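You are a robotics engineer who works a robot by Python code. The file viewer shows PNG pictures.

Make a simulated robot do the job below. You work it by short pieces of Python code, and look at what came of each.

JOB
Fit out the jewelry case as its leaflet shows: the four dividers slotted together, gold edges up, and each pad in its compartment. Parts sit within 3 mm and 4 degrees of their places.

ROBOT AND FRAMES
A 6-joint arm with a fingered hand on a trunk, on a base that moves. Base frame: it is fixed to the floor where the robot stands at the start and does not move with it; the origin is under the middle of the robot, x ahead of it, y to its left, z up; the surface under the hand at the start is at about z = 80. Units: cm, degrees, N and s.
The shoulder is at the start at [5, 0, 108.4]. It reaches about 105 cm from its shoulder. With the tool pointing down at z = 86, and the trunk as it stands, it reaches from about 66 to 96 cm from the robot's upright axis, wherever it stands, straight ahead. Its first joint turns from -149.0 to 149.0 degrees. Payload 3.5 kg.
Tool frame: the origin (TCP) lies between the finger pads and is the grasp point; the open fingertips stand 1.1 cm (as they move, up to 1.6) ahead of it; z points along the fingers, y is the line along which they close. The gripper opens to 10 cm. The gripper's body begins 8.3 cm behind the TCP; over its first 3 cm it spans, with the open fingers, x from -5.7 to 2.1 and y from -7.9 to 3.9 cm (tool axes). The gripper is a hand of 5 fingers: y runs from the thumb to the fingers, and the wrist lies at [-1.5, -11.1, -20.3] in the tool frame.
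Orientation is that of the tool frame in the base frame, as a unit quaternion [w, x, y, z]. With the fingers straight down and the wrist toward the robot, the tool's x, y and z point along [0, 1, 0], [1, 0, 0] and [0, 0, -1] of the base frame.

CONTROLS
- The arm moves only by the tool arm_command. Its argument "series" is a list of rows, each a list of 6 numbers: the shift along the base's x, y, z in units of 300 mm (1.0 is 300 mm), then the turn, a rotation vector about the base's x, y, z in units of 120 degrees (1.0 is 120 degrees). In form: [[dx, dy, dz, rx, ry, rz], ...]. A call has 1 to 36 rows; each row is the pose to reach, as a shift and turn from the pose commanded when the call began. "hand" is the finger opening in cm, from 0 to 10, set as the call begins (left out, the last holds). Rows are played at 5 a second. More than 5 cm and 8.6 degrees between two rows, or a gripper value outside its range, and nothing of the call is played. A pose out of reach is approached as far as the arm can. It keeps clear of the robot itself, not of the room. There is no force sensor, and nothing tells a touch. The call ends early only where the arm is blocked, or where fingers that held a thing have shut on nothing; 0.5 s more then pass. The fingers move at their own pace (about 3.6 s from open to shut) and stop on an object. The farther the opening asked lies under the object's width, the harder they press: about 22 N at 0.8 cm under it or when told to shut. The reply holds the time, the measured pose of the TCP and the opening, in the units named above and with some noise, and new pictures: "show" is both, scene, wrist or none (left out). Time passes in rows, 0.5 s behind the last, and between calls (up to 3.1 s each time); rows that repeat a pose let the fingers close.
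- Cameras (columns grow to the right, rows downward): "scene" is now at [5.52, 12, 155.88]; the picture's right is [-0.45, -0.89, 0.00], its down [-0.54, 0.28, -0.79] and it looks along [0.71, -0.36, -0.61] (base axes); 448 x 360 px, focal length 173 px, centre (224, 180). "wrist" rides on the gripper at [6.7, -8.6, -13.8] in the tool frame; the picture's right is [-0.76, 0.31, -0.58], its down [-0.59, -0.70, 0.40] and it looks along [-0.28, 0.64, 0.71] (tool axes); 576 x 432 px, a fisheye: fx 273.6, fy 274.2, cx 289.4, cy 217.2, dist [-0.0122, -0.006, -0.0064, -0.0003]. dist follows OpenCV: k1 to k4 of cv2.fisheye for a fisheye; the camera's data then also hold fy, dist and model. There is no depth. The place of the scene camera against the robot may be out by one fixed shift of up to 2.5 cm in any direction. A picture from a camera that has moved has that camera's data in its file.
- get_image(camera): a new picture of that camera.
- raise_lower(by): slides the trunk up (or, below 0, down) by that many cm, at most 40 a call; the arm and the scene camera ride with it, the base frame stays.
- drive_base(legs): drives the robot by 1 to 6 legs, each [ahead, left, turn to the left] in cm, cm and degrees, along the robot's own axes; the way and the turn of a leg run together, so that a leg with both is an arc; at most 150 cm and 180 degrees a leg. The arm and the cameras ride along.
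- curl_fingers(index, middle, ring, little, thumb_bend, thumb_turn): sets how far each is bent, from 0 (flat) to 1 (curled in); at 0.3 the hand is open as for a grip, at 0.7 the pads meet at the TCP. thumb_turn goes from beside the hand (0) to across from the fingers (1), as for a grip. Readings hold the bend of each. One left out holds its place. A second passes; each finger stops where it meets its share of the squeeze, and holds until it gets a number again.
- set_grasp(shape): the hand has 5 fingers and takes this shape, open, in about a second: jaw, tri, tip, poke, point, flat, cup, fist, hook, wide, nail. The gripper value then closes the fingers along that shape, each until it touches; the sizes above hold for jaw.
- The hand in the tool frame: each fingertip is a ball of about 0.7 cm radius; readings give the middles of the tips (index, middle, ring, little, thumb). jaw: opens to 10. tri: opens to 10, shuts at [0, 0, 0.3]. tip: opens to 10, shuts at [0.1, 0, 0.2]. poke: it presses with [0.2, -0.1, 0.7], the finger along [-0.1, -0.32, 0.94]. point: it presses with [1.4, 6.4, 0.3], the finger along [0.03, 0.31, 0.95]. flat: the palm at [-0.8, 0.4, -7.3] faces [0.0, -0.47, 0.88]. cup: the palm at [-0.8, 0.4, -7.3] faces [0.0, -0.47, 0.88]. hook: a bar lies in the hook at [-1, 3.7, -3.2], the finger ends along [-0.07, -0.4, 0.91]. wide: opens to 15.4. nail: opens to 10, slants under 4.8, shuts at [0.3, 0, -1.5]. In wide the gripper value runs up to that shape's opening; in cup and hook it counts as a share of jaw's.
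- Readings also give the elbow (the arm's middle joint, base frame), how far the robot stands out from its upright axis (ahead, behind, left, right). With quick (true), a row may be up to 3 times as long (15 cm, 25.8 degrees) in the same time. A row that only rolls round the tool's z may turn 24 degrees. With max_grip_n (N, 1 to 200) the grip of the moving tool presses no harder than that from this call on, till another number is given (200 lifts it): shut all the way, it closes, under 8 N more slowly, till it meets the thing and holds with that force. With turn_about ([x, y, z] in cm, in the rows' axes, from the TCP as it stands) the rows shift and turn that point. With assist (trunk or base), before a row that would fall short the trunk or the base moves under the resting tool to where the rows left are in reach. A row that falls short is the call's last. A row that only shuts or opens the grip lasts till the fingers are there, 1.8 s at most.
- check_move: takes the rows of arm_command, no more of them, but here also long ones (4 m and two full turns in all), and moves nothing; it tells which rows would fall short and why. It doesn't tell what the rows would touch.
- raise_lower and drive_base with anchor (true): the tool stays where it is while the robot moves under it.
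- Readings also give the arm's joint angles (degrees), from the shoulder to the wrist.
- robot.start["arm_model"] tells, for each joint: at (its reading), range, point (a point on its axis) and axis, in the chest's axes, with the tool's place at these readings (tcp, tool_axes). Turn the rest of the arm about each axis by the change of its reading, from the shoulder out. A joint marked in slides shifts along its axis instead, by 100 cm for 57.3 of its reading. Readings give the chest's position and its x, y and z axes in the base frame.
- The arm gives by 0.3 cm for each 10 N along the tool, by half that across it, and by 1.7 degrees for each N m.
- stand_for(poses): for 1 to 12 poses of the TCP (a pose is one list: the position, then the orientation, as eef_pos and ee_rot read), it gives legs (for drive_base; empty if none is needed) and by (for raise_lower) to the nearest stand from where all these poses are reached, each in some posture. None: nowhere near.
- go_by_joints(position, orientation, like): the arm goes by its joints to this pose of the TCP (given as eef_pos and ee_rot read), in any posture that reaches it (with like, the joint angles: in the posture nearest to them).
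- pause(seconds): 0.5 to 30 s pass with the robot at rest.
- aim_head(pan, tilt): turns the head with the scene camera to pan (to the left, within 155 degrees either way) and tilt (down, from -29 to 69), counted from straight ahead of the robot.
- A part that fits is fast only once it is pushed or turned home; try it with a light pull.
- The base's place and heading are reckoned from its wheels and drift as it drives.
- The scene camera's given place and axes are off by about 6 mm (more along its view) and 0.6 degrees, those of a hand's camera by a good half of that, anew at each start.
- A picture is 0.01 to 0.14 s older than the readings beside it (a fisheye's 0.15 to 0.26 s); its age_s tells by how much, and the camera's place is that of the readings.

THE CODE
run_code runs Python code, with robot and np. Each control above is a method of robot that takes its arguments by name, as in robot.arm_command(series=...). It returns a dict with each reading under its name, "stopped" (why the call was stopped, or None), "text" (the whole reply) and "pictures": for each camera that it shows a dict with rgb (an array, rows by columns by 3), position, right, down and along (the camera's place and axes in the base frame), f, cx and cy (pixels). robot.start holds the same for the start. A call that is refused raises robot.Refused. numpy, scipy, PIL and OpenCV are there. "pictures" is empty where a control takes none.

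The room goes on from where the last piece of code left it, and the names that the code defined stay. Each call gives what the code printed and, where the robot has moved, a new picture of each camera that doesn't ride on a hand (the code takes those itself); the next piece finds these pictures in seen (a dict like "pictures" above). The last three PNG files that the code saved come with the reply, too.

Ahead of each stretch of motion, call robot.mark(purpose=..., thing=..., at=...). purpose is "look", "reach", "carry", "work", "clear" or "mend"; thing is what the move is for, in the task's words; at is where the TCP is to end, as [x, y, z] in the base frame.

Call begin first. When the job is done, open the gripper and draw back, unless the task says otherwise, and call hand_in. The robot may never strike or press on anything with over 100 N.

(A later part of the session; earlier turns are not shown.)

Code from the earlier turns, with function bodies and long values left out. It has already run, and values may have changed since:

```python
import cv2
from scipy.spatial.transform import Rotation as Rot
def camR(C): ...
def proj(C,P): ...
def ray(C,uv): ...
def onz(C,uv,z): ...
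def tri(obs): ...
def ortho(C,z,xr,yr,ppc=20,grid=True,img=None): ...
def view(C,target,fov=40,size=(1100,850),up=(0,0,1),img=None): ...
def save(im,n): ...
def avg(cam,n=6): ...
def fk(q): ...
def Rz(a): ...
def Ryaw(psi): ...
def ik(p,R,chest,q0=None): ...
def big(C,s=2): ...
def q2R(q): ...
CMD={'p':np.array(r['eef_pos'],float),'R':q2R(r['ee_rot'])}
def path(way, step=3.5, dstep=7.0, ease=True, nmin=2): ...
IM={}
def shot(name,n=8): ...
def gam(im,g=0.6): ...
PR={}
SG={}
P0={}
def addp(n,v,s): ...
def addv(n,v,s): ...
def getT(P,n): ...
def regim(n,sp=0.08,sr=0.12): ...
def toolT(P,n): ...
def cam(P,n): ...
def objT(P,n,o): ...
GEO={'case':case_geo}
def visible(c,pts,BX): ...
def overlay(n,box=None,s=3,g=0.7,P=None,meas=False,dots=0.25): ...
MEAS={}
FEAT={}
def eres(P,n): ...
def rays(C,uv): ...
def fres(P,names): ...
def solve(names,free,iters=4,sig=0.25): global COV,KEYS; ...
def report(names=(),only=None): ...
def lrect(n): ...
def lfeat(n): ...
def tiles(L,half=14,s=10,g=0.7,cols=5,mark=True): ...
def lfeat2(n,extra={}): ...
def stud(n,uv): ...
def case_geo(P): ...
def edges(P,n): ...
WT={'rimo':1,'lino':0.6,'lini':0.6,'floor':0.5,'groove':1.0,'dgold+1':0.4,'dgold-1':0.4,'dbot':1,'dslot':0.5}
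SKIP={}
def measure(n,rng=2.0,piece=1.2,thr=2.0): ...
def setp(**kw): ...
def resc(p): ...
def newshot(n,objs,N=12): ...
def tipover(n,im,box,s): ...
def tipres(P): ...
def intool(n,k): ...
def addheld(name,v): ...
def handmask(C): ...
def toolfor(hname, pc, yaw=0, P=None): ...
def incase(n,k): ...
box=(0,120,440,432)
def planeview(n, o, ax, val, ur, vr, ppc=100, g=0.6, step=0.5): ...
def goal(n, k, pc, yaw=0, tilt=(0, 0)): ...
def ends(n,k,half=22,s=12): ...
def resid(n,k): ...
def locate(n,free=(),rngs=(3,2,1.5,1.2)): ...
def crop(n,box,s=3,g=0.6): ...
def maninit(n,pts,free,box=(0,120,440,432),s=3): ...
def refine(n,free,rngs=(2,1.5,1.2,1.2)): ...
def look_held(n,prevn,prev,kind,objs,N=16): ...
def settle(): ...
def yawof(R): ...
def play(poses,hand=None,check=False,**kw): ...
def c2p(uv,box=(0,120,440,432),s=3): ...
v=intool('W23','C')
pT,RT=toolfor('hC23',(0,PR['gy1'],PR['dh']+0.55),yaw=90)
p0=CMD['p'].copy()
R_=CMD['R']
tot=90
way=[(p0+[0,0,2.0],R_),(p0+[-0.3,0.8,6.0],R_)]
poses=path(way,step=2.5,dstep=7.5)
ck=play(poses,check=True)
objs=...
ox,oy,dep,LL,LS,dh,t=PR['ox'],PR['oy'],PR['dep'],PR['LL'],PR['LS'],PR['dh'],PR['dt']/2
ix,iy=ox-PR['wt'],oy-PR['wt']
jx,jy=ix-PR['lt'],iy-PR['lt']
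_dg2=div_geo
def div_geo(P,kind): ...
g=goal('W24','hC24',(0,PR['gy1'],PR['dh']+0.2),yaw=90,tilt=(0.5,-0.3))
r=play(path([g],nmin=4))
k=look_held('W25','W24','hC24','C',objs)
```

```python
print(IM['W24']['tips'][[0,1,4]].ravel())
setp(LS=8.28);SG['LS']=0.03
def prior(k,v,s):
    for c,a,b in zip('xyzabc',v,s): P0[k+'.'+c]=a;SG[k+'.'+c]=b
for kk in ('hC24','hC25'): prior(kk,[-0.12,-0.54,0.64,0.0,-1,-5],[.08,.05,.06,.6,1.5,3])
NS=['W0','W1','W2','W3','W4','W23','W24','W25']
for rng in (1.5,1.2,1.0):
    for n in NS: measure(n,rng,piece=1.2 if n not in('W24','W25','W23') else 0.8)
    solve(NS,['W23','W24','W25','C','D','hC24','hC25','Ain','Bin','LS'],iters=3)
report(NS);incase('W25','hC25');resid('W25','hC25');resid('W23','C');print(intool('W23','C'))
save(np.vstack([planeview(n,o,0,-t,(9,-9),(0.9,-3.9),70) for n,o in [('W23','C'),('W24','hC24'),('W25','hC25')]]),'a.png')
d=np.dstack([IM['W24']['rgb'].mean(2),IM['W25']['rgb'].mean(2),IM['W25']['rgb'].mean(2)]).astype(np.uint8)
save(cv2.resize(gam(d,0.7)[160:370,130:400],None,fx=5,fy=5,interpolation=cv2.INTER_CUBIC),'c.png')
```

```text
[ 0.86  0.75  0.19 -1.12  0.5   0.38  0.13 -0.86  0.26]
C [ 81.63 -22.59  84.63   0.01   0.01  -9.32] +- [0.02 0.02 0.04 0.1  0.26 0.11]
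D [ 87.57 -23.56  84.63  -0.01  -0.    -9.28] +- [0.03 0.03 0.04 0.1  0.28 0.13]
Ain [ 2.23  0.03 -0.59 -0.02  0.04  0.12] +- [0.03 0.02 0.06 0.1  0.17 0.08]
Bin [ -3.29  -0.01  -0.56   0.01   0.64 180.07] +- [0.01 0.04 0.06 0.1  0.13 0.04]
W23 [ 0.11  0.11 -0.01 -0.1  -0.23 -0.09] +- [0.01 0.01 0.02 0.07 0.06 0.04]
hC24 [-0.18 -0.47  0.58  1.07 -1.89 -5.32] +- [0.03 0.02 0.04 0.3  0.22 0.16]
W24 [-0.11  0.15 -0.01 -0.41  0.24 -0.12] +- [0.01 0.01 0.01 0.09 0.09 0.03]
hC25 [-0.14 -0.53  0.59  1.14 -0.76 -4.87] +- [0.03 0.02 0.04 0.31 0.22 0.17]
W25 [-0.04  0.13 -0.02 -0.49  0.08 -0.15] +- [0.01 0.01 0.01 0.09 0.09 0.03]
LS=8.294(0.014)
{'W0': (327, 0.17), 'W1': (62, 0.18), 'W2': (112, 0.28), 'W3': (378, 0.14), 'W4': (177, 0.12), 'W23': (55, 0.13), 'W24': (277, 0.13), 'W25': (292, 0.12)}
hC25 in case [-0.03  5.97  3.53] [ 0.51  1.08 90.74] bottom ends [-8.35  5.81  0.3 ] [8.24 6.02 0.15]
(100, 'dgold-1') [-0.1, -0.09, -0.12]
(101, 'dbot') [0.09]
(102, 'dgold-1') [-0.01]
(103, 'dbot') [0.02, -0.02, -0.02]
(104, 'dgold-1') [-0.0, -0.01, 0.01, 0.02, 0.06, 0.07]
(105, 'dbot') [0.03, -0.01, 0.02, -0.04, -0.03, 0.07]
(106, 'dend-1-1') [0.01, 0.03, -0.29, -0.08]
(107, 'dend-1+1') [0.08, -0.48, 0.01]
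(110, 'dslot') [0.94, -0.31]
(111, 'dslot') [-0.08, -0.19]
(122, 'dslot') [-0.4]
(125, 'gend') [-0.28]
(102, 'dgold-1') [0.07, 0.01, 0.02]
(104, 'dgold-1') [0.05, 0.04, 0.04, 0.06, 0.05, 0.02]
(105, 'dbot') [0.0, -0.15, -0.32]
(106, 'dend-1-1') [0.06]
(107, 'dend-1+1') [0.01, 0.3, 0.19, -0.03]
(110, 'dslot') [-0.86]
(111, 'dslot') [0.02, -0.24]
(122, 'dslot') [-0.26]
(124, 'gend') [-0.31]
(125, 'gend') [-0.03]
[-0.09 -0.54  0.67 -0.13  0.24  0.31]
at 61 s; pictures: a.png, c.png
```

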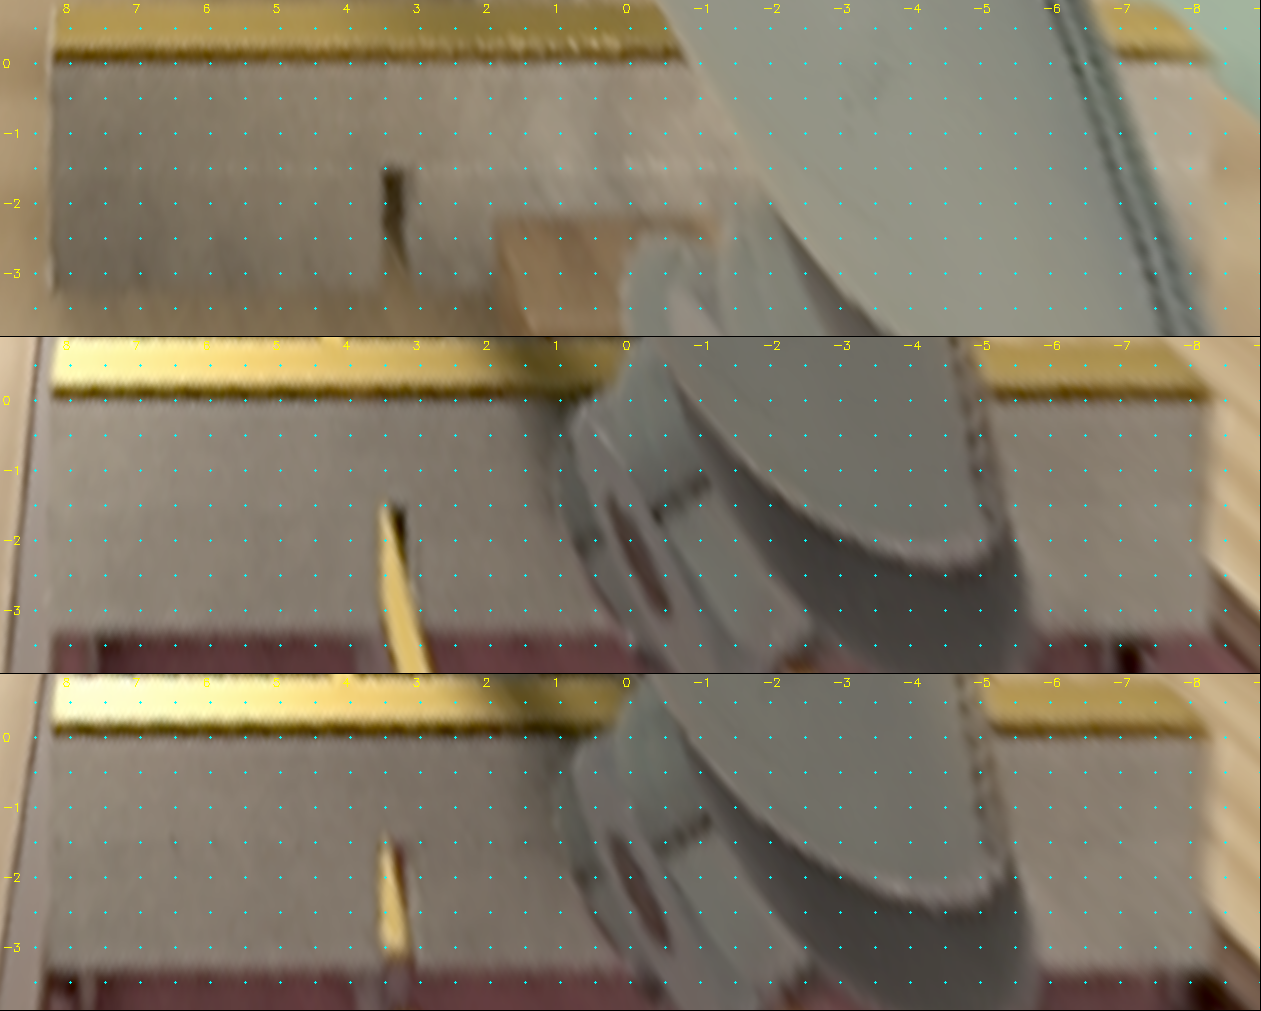

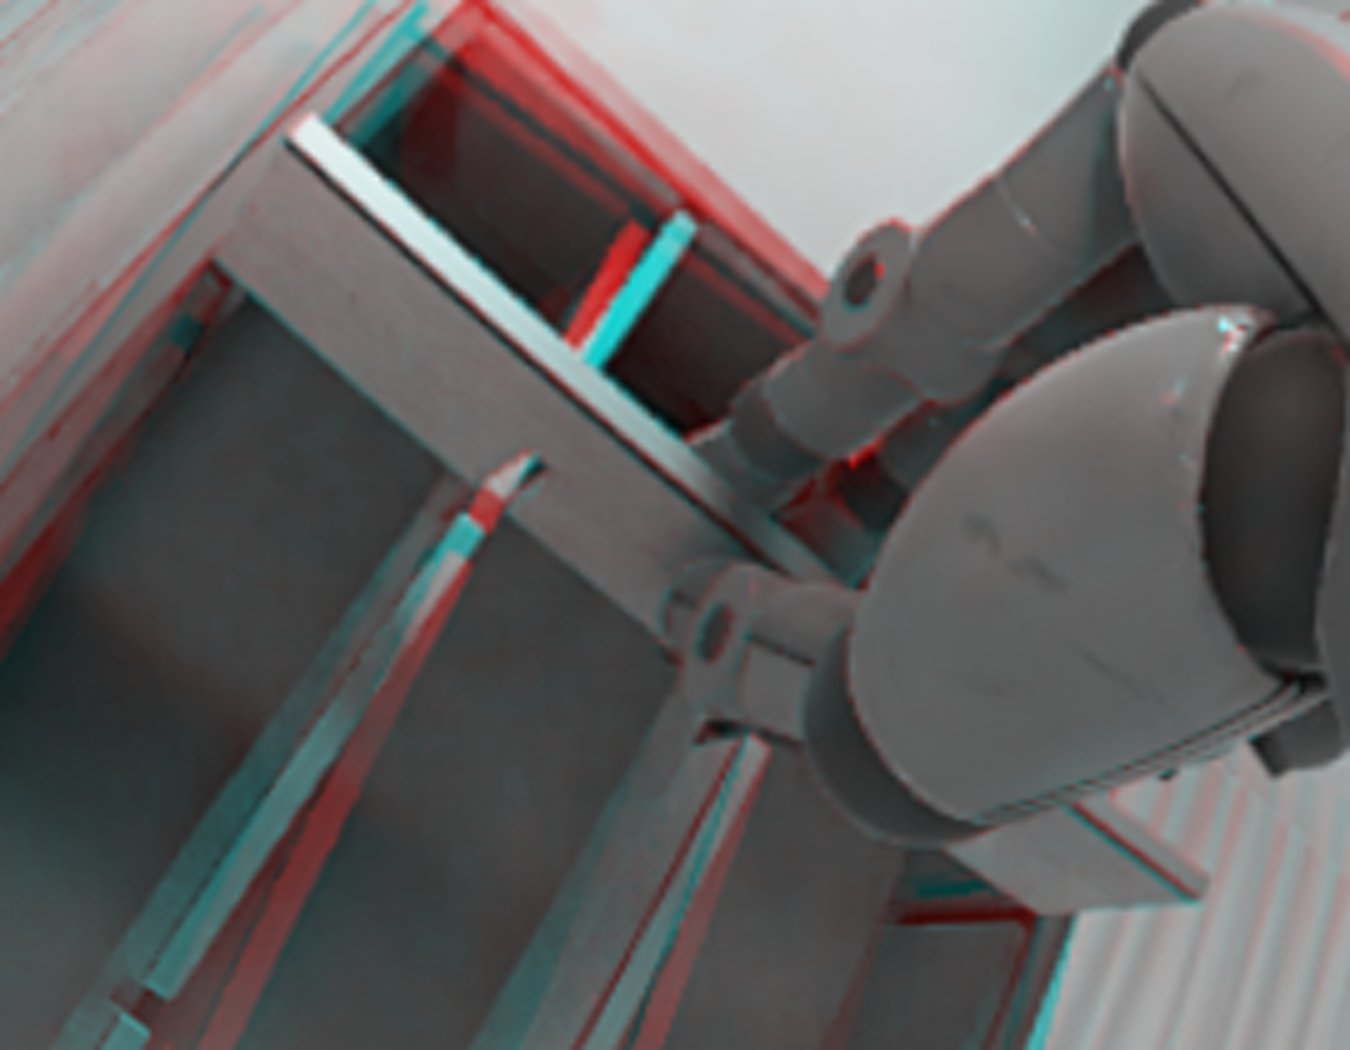

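```python
g=goal('W25','hC25',(0.0,PR['gy1'],PR['dh']+0.0),yaw=90,tilt=(0.1,0.4));print(g[0]-CMD['p'])
r=play(path([g],nmin=2));settle()
k=look_held('W26','W25','hC25','C',objs)
prior(k,[-0.12,-0.54,0.62,0.6,-1,-5],[.08,.05,.06,.6,1.5,3]);measure('W26',1.2,piece=0.8);solve(['W26'],['W26',k]);report(['W26']);incase('W26',k)
save(ends('W26',k),'b.png');save(crop('W26',(130,160,400,370),5),'c.png')
```

```text
[ 0.01 -0.13 -0.23]
t 61.6 rows 2 stopped None pos [72.72, 12.21, 88.82] err [-0.04  0.1   0.09] [-0.25  0.01  0.08] gap 0.0 q [-25.3, 80.1, 0.0, 12.0, 34.1, -64.0, -71.9] chest z 121.23
t 62.1 err [-0.04  0.11  0.1 ] [-0.25  0.01  0.08] 0.0
leaflet points 0
hC26 [-0.17 -0.55  0.63  1.68 -0.88 -4.6 ] +- [0.03 0.02 0.05 0.42 0.28 0.22]
W26 [ 0.1   0.25 -0.08 -0.46  0.14 -0.11] +- [0.01 0.01 0.01 0.09 0.08 0.02]

{'W26': (196, 0.13)}
tool vs cmd [-0.07  0.22  0.  ] [-0.79  0.18  0.03] tips [ 0.86  0.75  0.19 -0.69  0.65  0.39  0.03 -0.67  0.34]
hC26 in case [0.07 5.77 3.39] [ 0.32  0.56 90.22] bottom ends [-8.25  5.71  0.13] [8.34 5.77 0.04]
hC26 [-0.15 -0.53  0.61  1.37 -0.81 -4.75] +- [0.02 0.02 0.04 0.29 0.22 0.16]
W26 [ 0.1   0.24 -0.08 -0.41  0.14 -0.11] +- [0.01 0.01 0.01 0.07 0.07 0.02]

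{'W26': (296, 0.14)}
hC26 in case [0.05 5.78 3.37] [ 0.01  0.58 90.06] bottom ends [-8.25  5.74  0.07] [8.34 5.75 0.07]
at 62 s; pictures: scene, b.png, c.png
```

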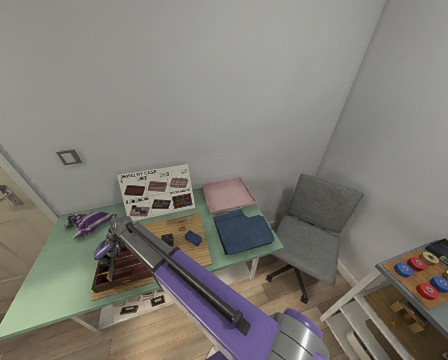

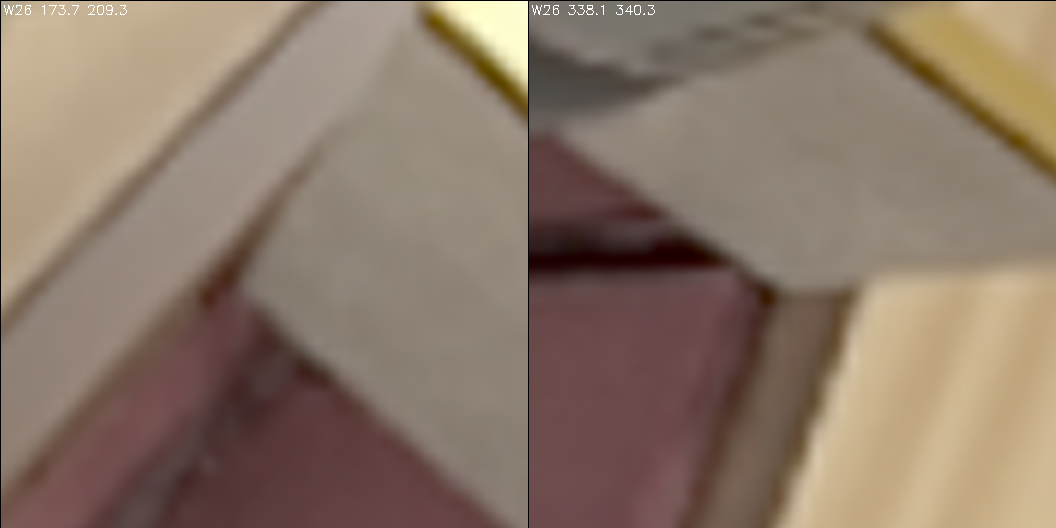

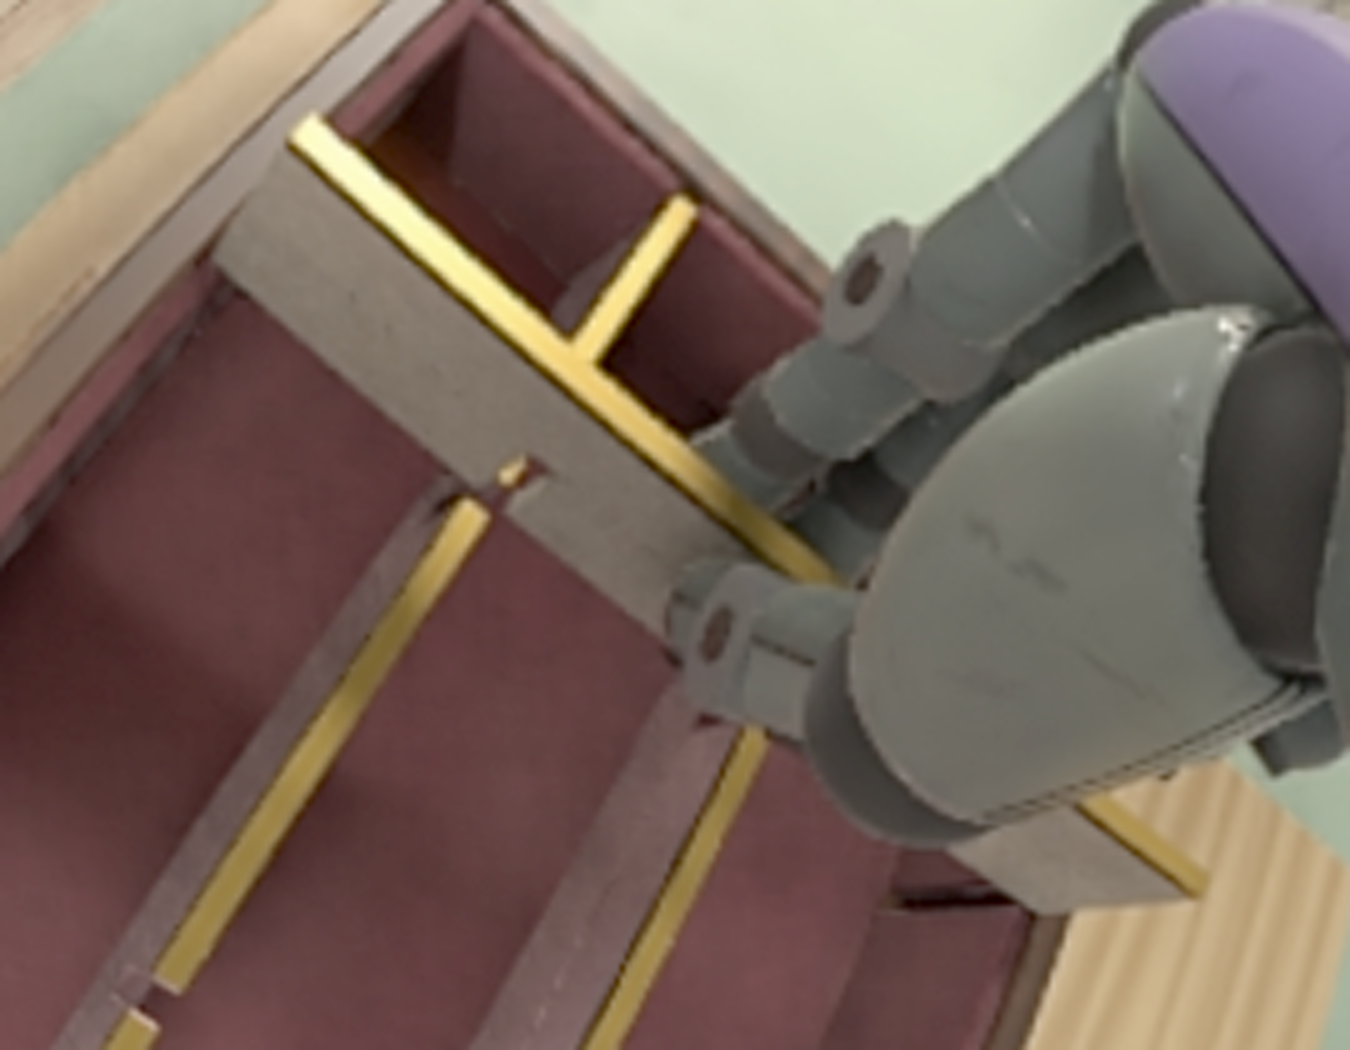

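```python
robot.mark(purpose='work',thing='near short divider (into its slots)',at=[72.75,12.2,84.8])
g1=goal('W26',k,(0.01,PR['gy1']+0.03,PR['dh']+0.02),yaw=90,tilt=(0.0,0.55))
g2=goal('W26',k,(0.01,PR['gy1']+0.03,PR['dh']-0.8),yaw=90,tilt=(0.0,0.55));print(g1[0]-CMD['p'])
r=play([g1,(g1[0]*0.85+g2[0]*0.15,g1[1]),(g1[0]*0.5+g2[0]*0.5,g1[1]),g2]);settle()
k=look_held('W27','W26',k,'C',objs)
save(ends('W27',k),'b.png');save(crop('W27',(130,160,400,370),5),'c.png')
```

```text
[-0.02  0.09 -0.05]
t 63.2 rows 4 stopped None pos [72.55, 12.22, 88.17] err [-0.19  0.02  0.31] [-0.27  0.13  0.26] gap 0.0 q [-25.3, 79.5, 0.0, 12.1, 34.2, -63.4, -72.3] chest z 121.23
t 63.7 err [-0.19  0.01  0.31] [-0.27  0.13  0.26] 0.0
leaflet points 0
hC27 [-0.22 -0.44  0.76 -1.65 -1.5  -4.24] +- [0.05 0.03 0.07 0.61 0.28 0.32]
W27 [-0.08  0.14 -0.18  0.89 -0.09  0.29] +- [0.01 0.01 0.01 0.1  0.12 0.04]

{'W27': (154, 0.38)}
tool vs cmd [-0.08  0.07  0.08] [ 0.61 -0.01  0.58] tips [ 0.86  0.75  0.19 -0.69  0.65  0.39  0.03 -0.67  0.34]
hC27 in case [-0.07  5.63  2.72] [-3.   -1.49 91.07] bottom ends [-8.18  5.58 -1.01] [ 8.38  5.87 -0.15]
at 64 s; pictures: scene, b.png, c.png
```

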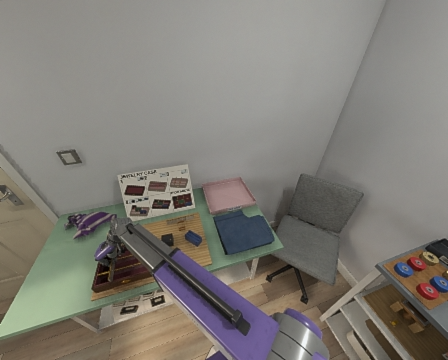

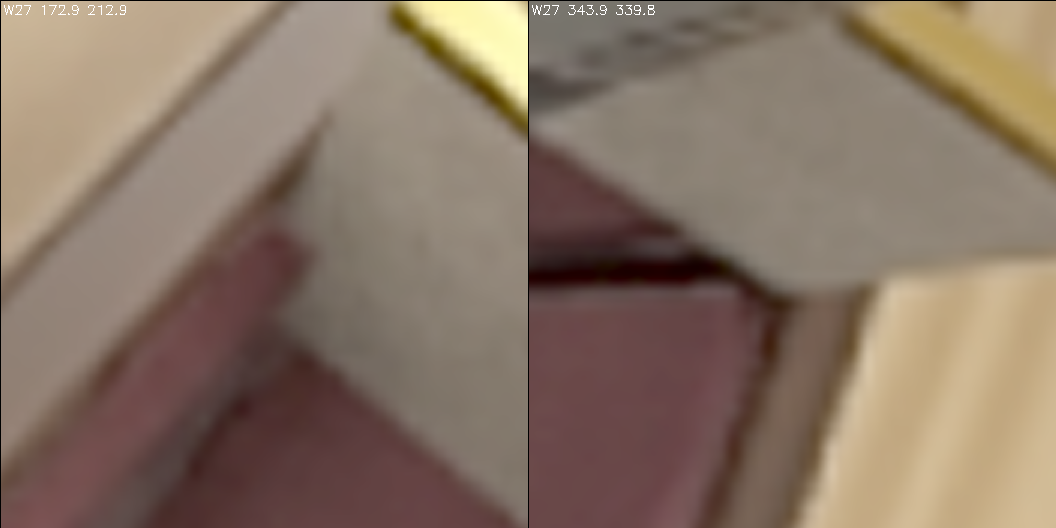

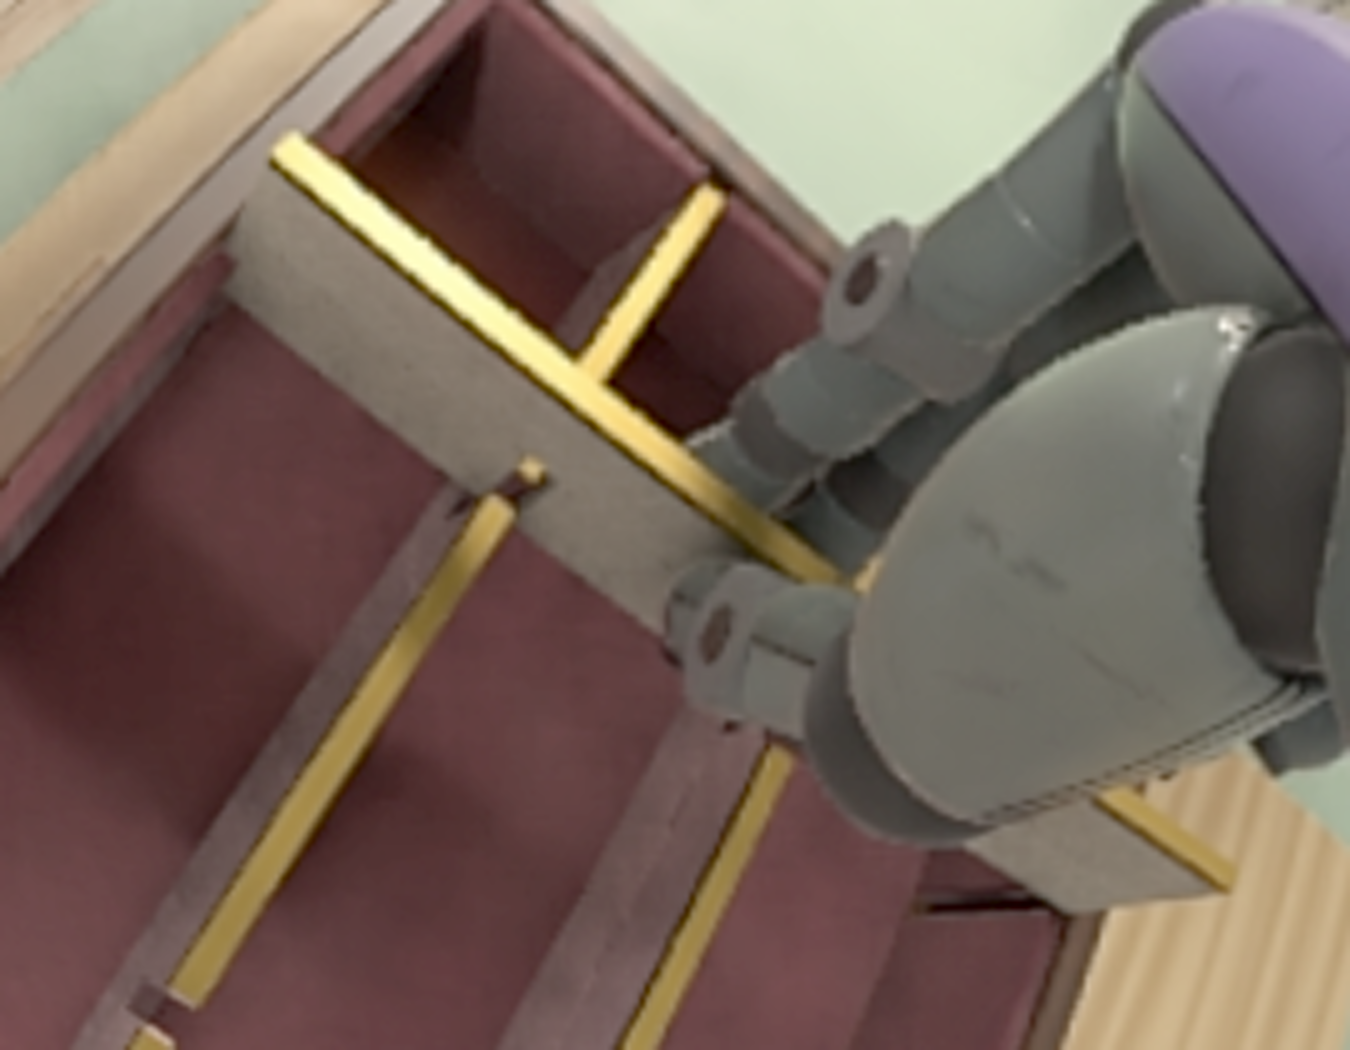

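```python
def score(n):
    rr=eres(PR,n);return float((MEAS[n][:,6]*np.exp(-0.5*(rr/0.25)**2)).sum())
def multistart(n,free=(),tries=8,seed=0):
    rs=np.random.RandomState(seed);ks=[n+'.'+c for c in 'xyzabc'];S0=SKIP.get(n,());SKIP[n]=tuple(S0)+tuple(free)
    ref=['W2','W3','W4'] if (~np.isnan(FEAT[n][:,0])).sum()>3 else []
    starts=[np.array([PR[k] for k in ks]),np.array([P0[k] for k in ks])]
    starts+=[starts[1]+rs.randn(6)*[.12,.12,.12,.25,.25,.2] for i in range(tries)];best=None;sc=[]
    for s in starts:
        PR.update(zip(ks,s))
        for rng in (3,2,1.3): measure(n,rng);solve(ref+[n],[n],iters=3)
        v=score(n);sc.append(round(v))
        if best is None or v>best[0]: best=(v,[PR[k] for k in ks])
    PR.update(zip(ks,best[1]));SKIP[n]=S0;print('scores',sc)
    return ref
def locate(n,free=(),tries=6):
    ref=multistart(n,free,tries)
    if free:
        for rng in (6,5,4,3,2): measure(n,rng);solve([n],list(free),iters=5)
    for rng in (1.5,1.2): measure(n,rng,piece=0.9);solve(ref+[n],[n]+list(free),iters=3)
    report([n]);pt,Rt=toolT(PR,n)
    print('tool vs cmd',pt-IM[n]['cp'],np.degrees(Rot.from_matrix(Rt@IM[n]['cR'].T).as_rotvec()),'tips',IM[n]['tips'][[0,1,4]].ravel())
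prior(k,[-0.15,-0.5,0.62,-1,-1,-4.5],[.08,.06,.05,2,1.5,3])
locate('W27',[k]);incase('W27',k);save(overlay('W27',box,3),'a.png')
```

```text
scores [86, 36, 25, 33, 36, 35, 22, 37]
hC27 [-0.14 -0.48  0.64 -2.25 -1.24 -4.57] +- [0.03 0.02 0.04 0.37 0.21 0.19]
W27 [-0.15  0.26 -0.09 -0.42  0.01 -0.17] +- [0.01 0.01 0.01 0.07 0.07 0.02]

{'W27': (251, 0.12)}
tool vs cmd [-0.15  0.18  0.16] [-0.69  0.09  0.12] tips [ 0.86  0.75  0.19 -0.69  0.65  0.39  0.03 -0.67  0.34]
hC27 in case [-0.13  5.82  2.69] [-3.71  0.06 90.29] bottom ends [-8.19  5.78 -1.14] [ 8.36  5.86 -0.07]
at 64 s; pictures: a.png
```

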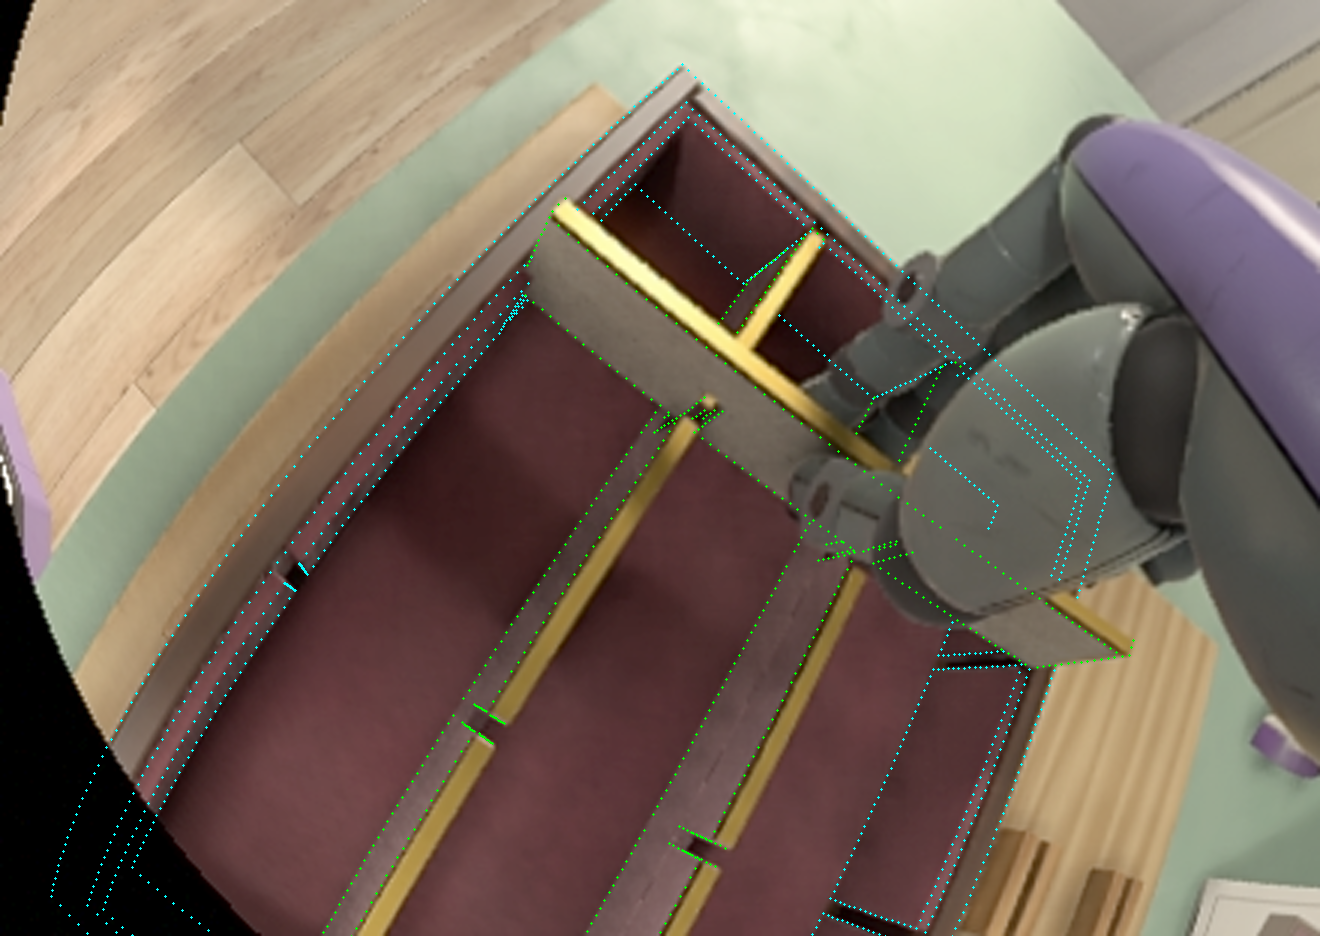

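```python
def multistart(n,free=(),tries=4,seed=0):
    rs=np.random.RandomState(seed);ks=[n+'.'+c for c in 'xyzabc'];S0=SKIP.get(n,());SKIP[n]=tuple(S0)+tuple(free)
    ref=['W2','W3','W4'] if (~np.isnan(FEAT[n][:,0])).sum()>3 else []
    starts=[np.array([PR[k] for k in ks])]
    starts+=[starts[0]+rs.randn(6)*[.1,.1,.1,.15,.15,.15] for i in range(tries)];best=None;sc=[]
    for s in starts:
        PR.update(zip(ks,s))
        for rng in (5,4,3,3,2,2,1.3): measure(n,rng);solve(ref+[n],[n],iters=5)
        v=score(n);sc.append(round(v))
        if best is None or v>best[0]: best=(v,[PR[k] for k in ks])
    PR.update(zip(ks,best[1]));SKIP[n]=S0;print('scores',sc)
    return ref
def carry_pose(n,prevn):
    # start value: same tool-vs-command offset as in the picture before
    pt,Rt=toolT(PR,prevn);pn=IM[n]['cp']+pt-IM[prevn]['cp'];Rn=Rt@IM[prevn]['cR'].T@IM[n]['cR']
    regim(n);p0,R0_=toolT(PR,n);addv(n,np.r_[pn-p0,Rot.from_matrix(Rn@R0_.T).as_euler('xyz',degrees=True)],[.2]*3+[.3]*3)
def look_held(n,prevn,prev,kind,objs,N=16):
    k='h'+kind+n[1:];addv(k,[PR[prev+'.'+c] for c in 'xyzabc'],[.08,.07,.05,1.5,2,2])
    newshot(n,objs+[(k,kind,'tool')],N);carry_pose(n,prevn)
    locate(n,[k],tries=3);incase(n,k);return k
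g=goal('W27',k,(-0.2,PR['gy1'],2.85),yaw=90.0,tilt=(-2.2,0.1));print(g[0]-CMD['p'])
r=play(path([g],nmin=2));settle()
k=look_held('W28','W27',k,'C',objs)
save(ends('W28',k),'b.png');save(crop('W28',(130,160,400,370),5),'c.png')
```

```text
[-0.09  0.03  0.17]
t 64.4 rows 2 stopped None pos [72.57, 12.24, 88.22] err [-0.08  0.02  0.18] [-0.17  0.35  0.08] gap 0.0 q [-25.1, 79.6, 0.0, 12.3, 34.8, -64.6, -71.3] chest z 121.23
t 64.9 err [-0.08  0.03  0.17] [-0.17  0.35  0.08] 0.0
leaflet points 0
scores [86, 86, 86, 86]
hC28 [-0.15 -0.46  0.66 -3.74 -0.82 -4.3 ] +- [0.02 0.02 0.04 0.37 0.21 0.19]
W28 [-0.12  0.22  0.03 -0.43  0.06 -0.07] +- [0.01 0.01 0.01 0.08 0.07 0.02]

{'W28': (252, 0.13)}
tool vs cmd [-0.08  0.19  0.03] [-0.63  0.38  0.  ] tips [ 0.86  0.75  0.19 -0.69  0.65  0.39  0.03 -0.67  0.34]
hC28 in case [-0.14  5.85  2.74] [-3.4   0.51 90.13] bottom ends [-8.22  5.8  -1.05] [ 8.33  5.84 -0.07]
at 65 s; pictures: scene, b.png, c.png
```

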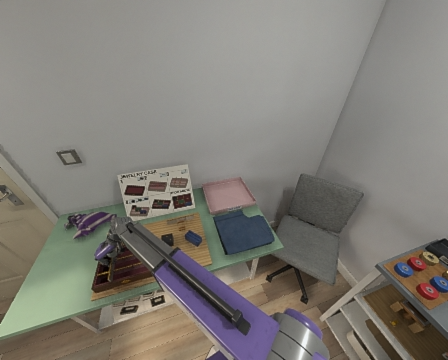

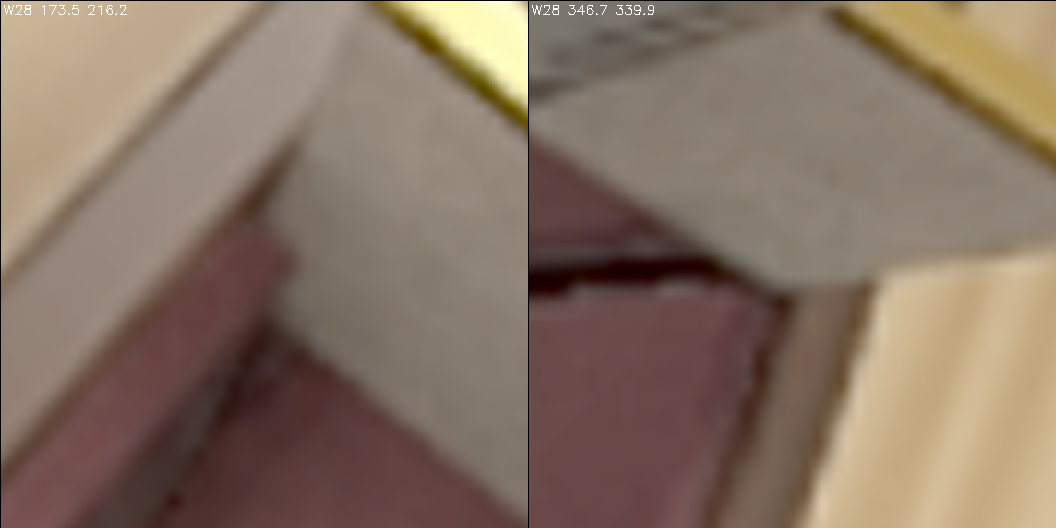

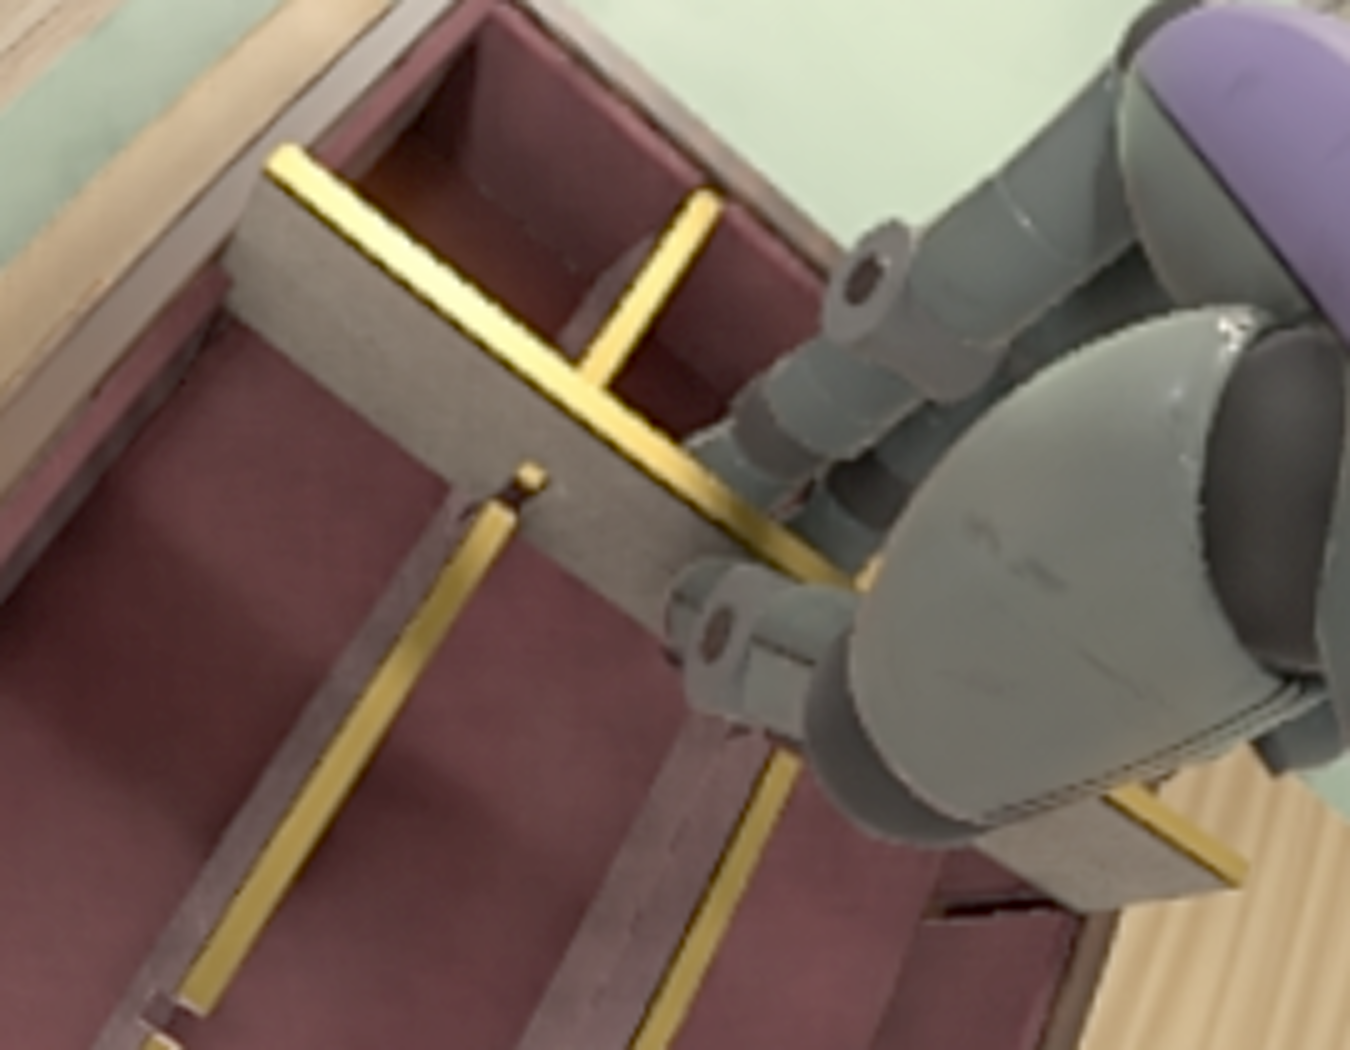

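```python
cp,cR=getT(PR,'case')
g=(CMD['p']+cR@[-0.16,0,0.02],CMD['R'])
r=play([g]);settle()
k=look_held('W29','W28',k,'C',objs)
save(ends('W29',k),'b.png');save(crop('W29',(130,160,400,370),5),'c.png')
```

```text
t 65.5 rows 1 stopped None pos [72.63, 12.22, 88.26] err [ 0.14 -0.03  0.2 ] [-0.17  0.35  0.08] gap 0.0 q [-25.1, 79.6, 0.0, 12.3, 34.7, -64.7, -71.2] chest z 121.22
t 66.0 err [0.15 0.01 0.17] [-0.17  0.35  0.08] 0.0
leaflet points 0
scores [85, 85, 85, 85]
hC29 [-0.16 -0.51  0.64 -1.66 -0.91 -4.56] +- [0.03 0.02 0.04 0.39 0.22 0.21]
W29 [-0.13  0.24  0.03 -0.51  0.05 -0.06] +- [0.01 0.01 0.01 0.08 0.07 0.02]

{'W29': (252, 0.14)}
tool vs cmd [0.03 0.17 0.03] [-0.7   0.41 -0.02] tips [ 0.72  0.66  0.14 -0.62  0.51  0.42  0.03 -0.67  0.34]
hC29 in case [-0.14  5.84  2.73] [-1.29  0.5  89.85] bottom ends [-8.35  5.83 -0.75] [ 8.23  5.79 -0.38]
at 66 s; pictures: scene, b.png, c.png
```

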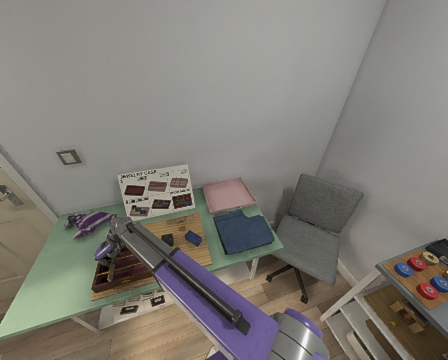

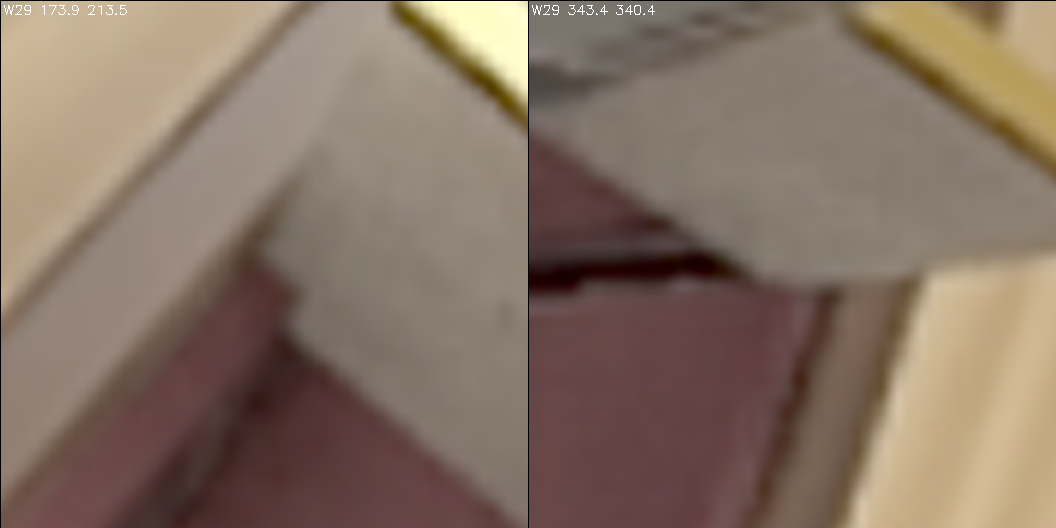

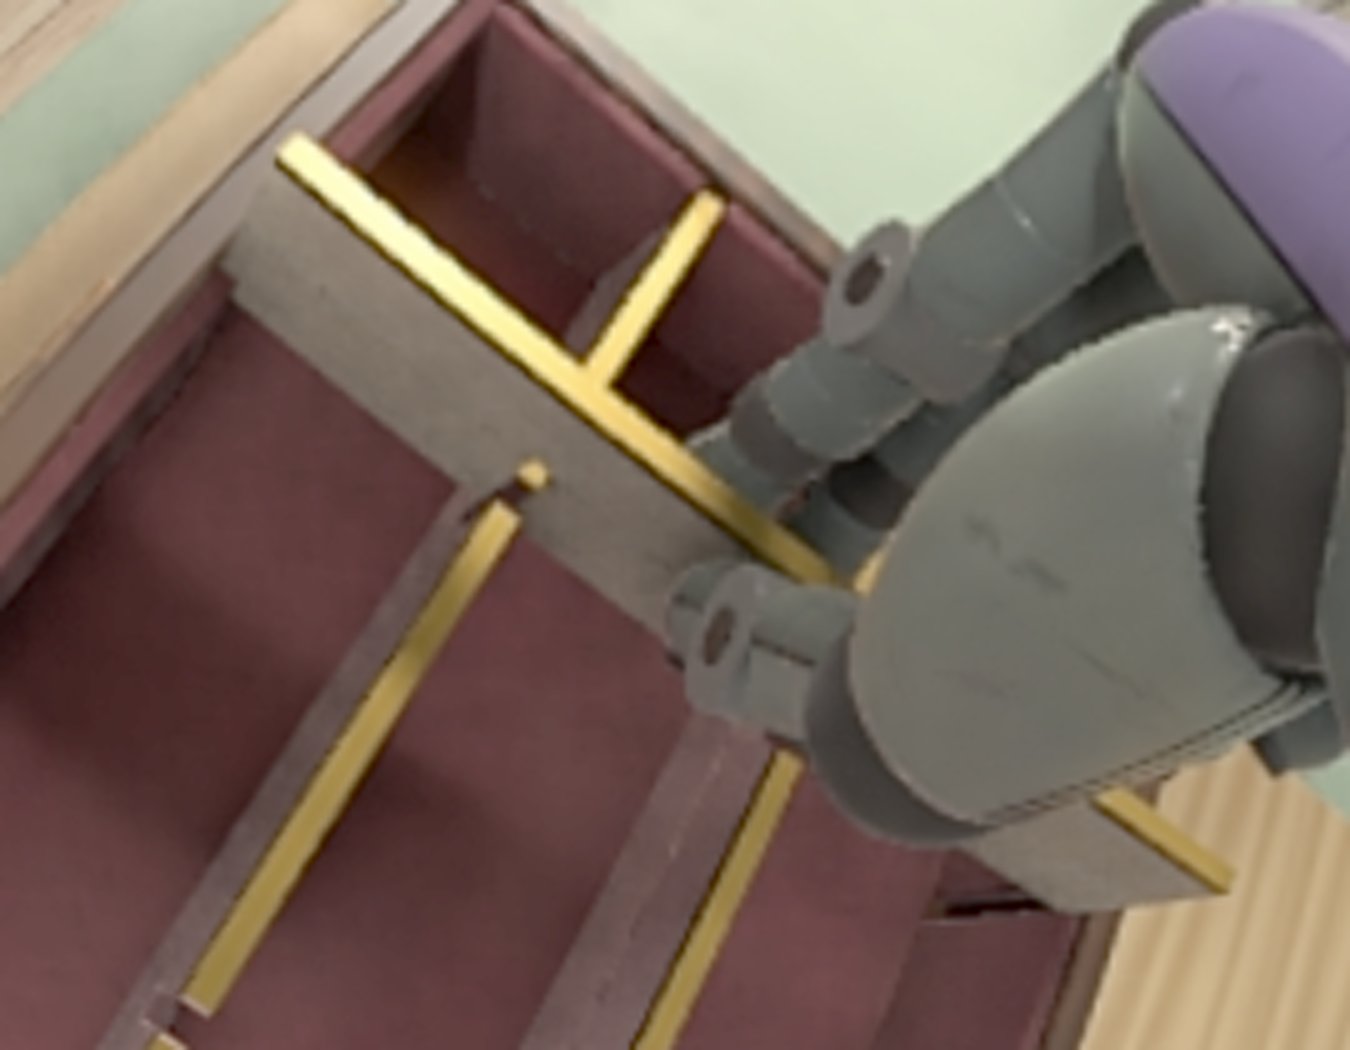

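```python
g=goal('W29',k,(0.02,PR['gy1']+0.02,PR['dh']-1.75),yaw=90.0,tilt=(0,0.2));print(g[0]-CMD['p'])
r=play(path([g],nmin=4));settle()
k=look_held('W30','W29',k,'C',objs)
save(ends('W30',k),'b.png');save(crop('W30',(130,160,400,370),5),'c.png')
```

```text
[ 0.14 -0.01 -1.17]
t 67.1 rows 4 stopped None pos [72.59, 12.34, 86.97] err [-0.04  0.1   0.08] [-0.27  0.37 -0.06] gap 0.0 q [-24.9, 78.7, 0.0, 12.6, 35.7, -64.7, -71.4] chest z 121.23
t 67.6 err [-0.04  0.11  0.09] [-0.27  0.37 -0.06] 0.0
leaflet points 0
scores [81, 81, 81, 81]
hC30 [-0.17 -0.48  0.64 -0.32 -0.11 -4.46] +- [0.03 0.02 0.04 0.5  0.24 0.27]
W30 [ 0.04  0.09  0.08 -0.43  0.07 -0.2 ] +- [0.   0.01 0.01 0.07 0.07 0.02]

{'W30': (236, 0.13)}
tool vs cmd [-0.02  0.23  0.06] [-0.71  0.28 -0.37] tips [ 0.88  0.7   0.19 -0.69  0.55  0.31 -0.04 -0.84  0.32]
hC30 in case [-0.07  5.88  1.59] [ 1.2   0.99 89.76] bottom ends [-8.44  5.86 -1.54] [ 8.15  5.79 -1.89]
at 68 s; pictures: scene, b.png, c.png
```

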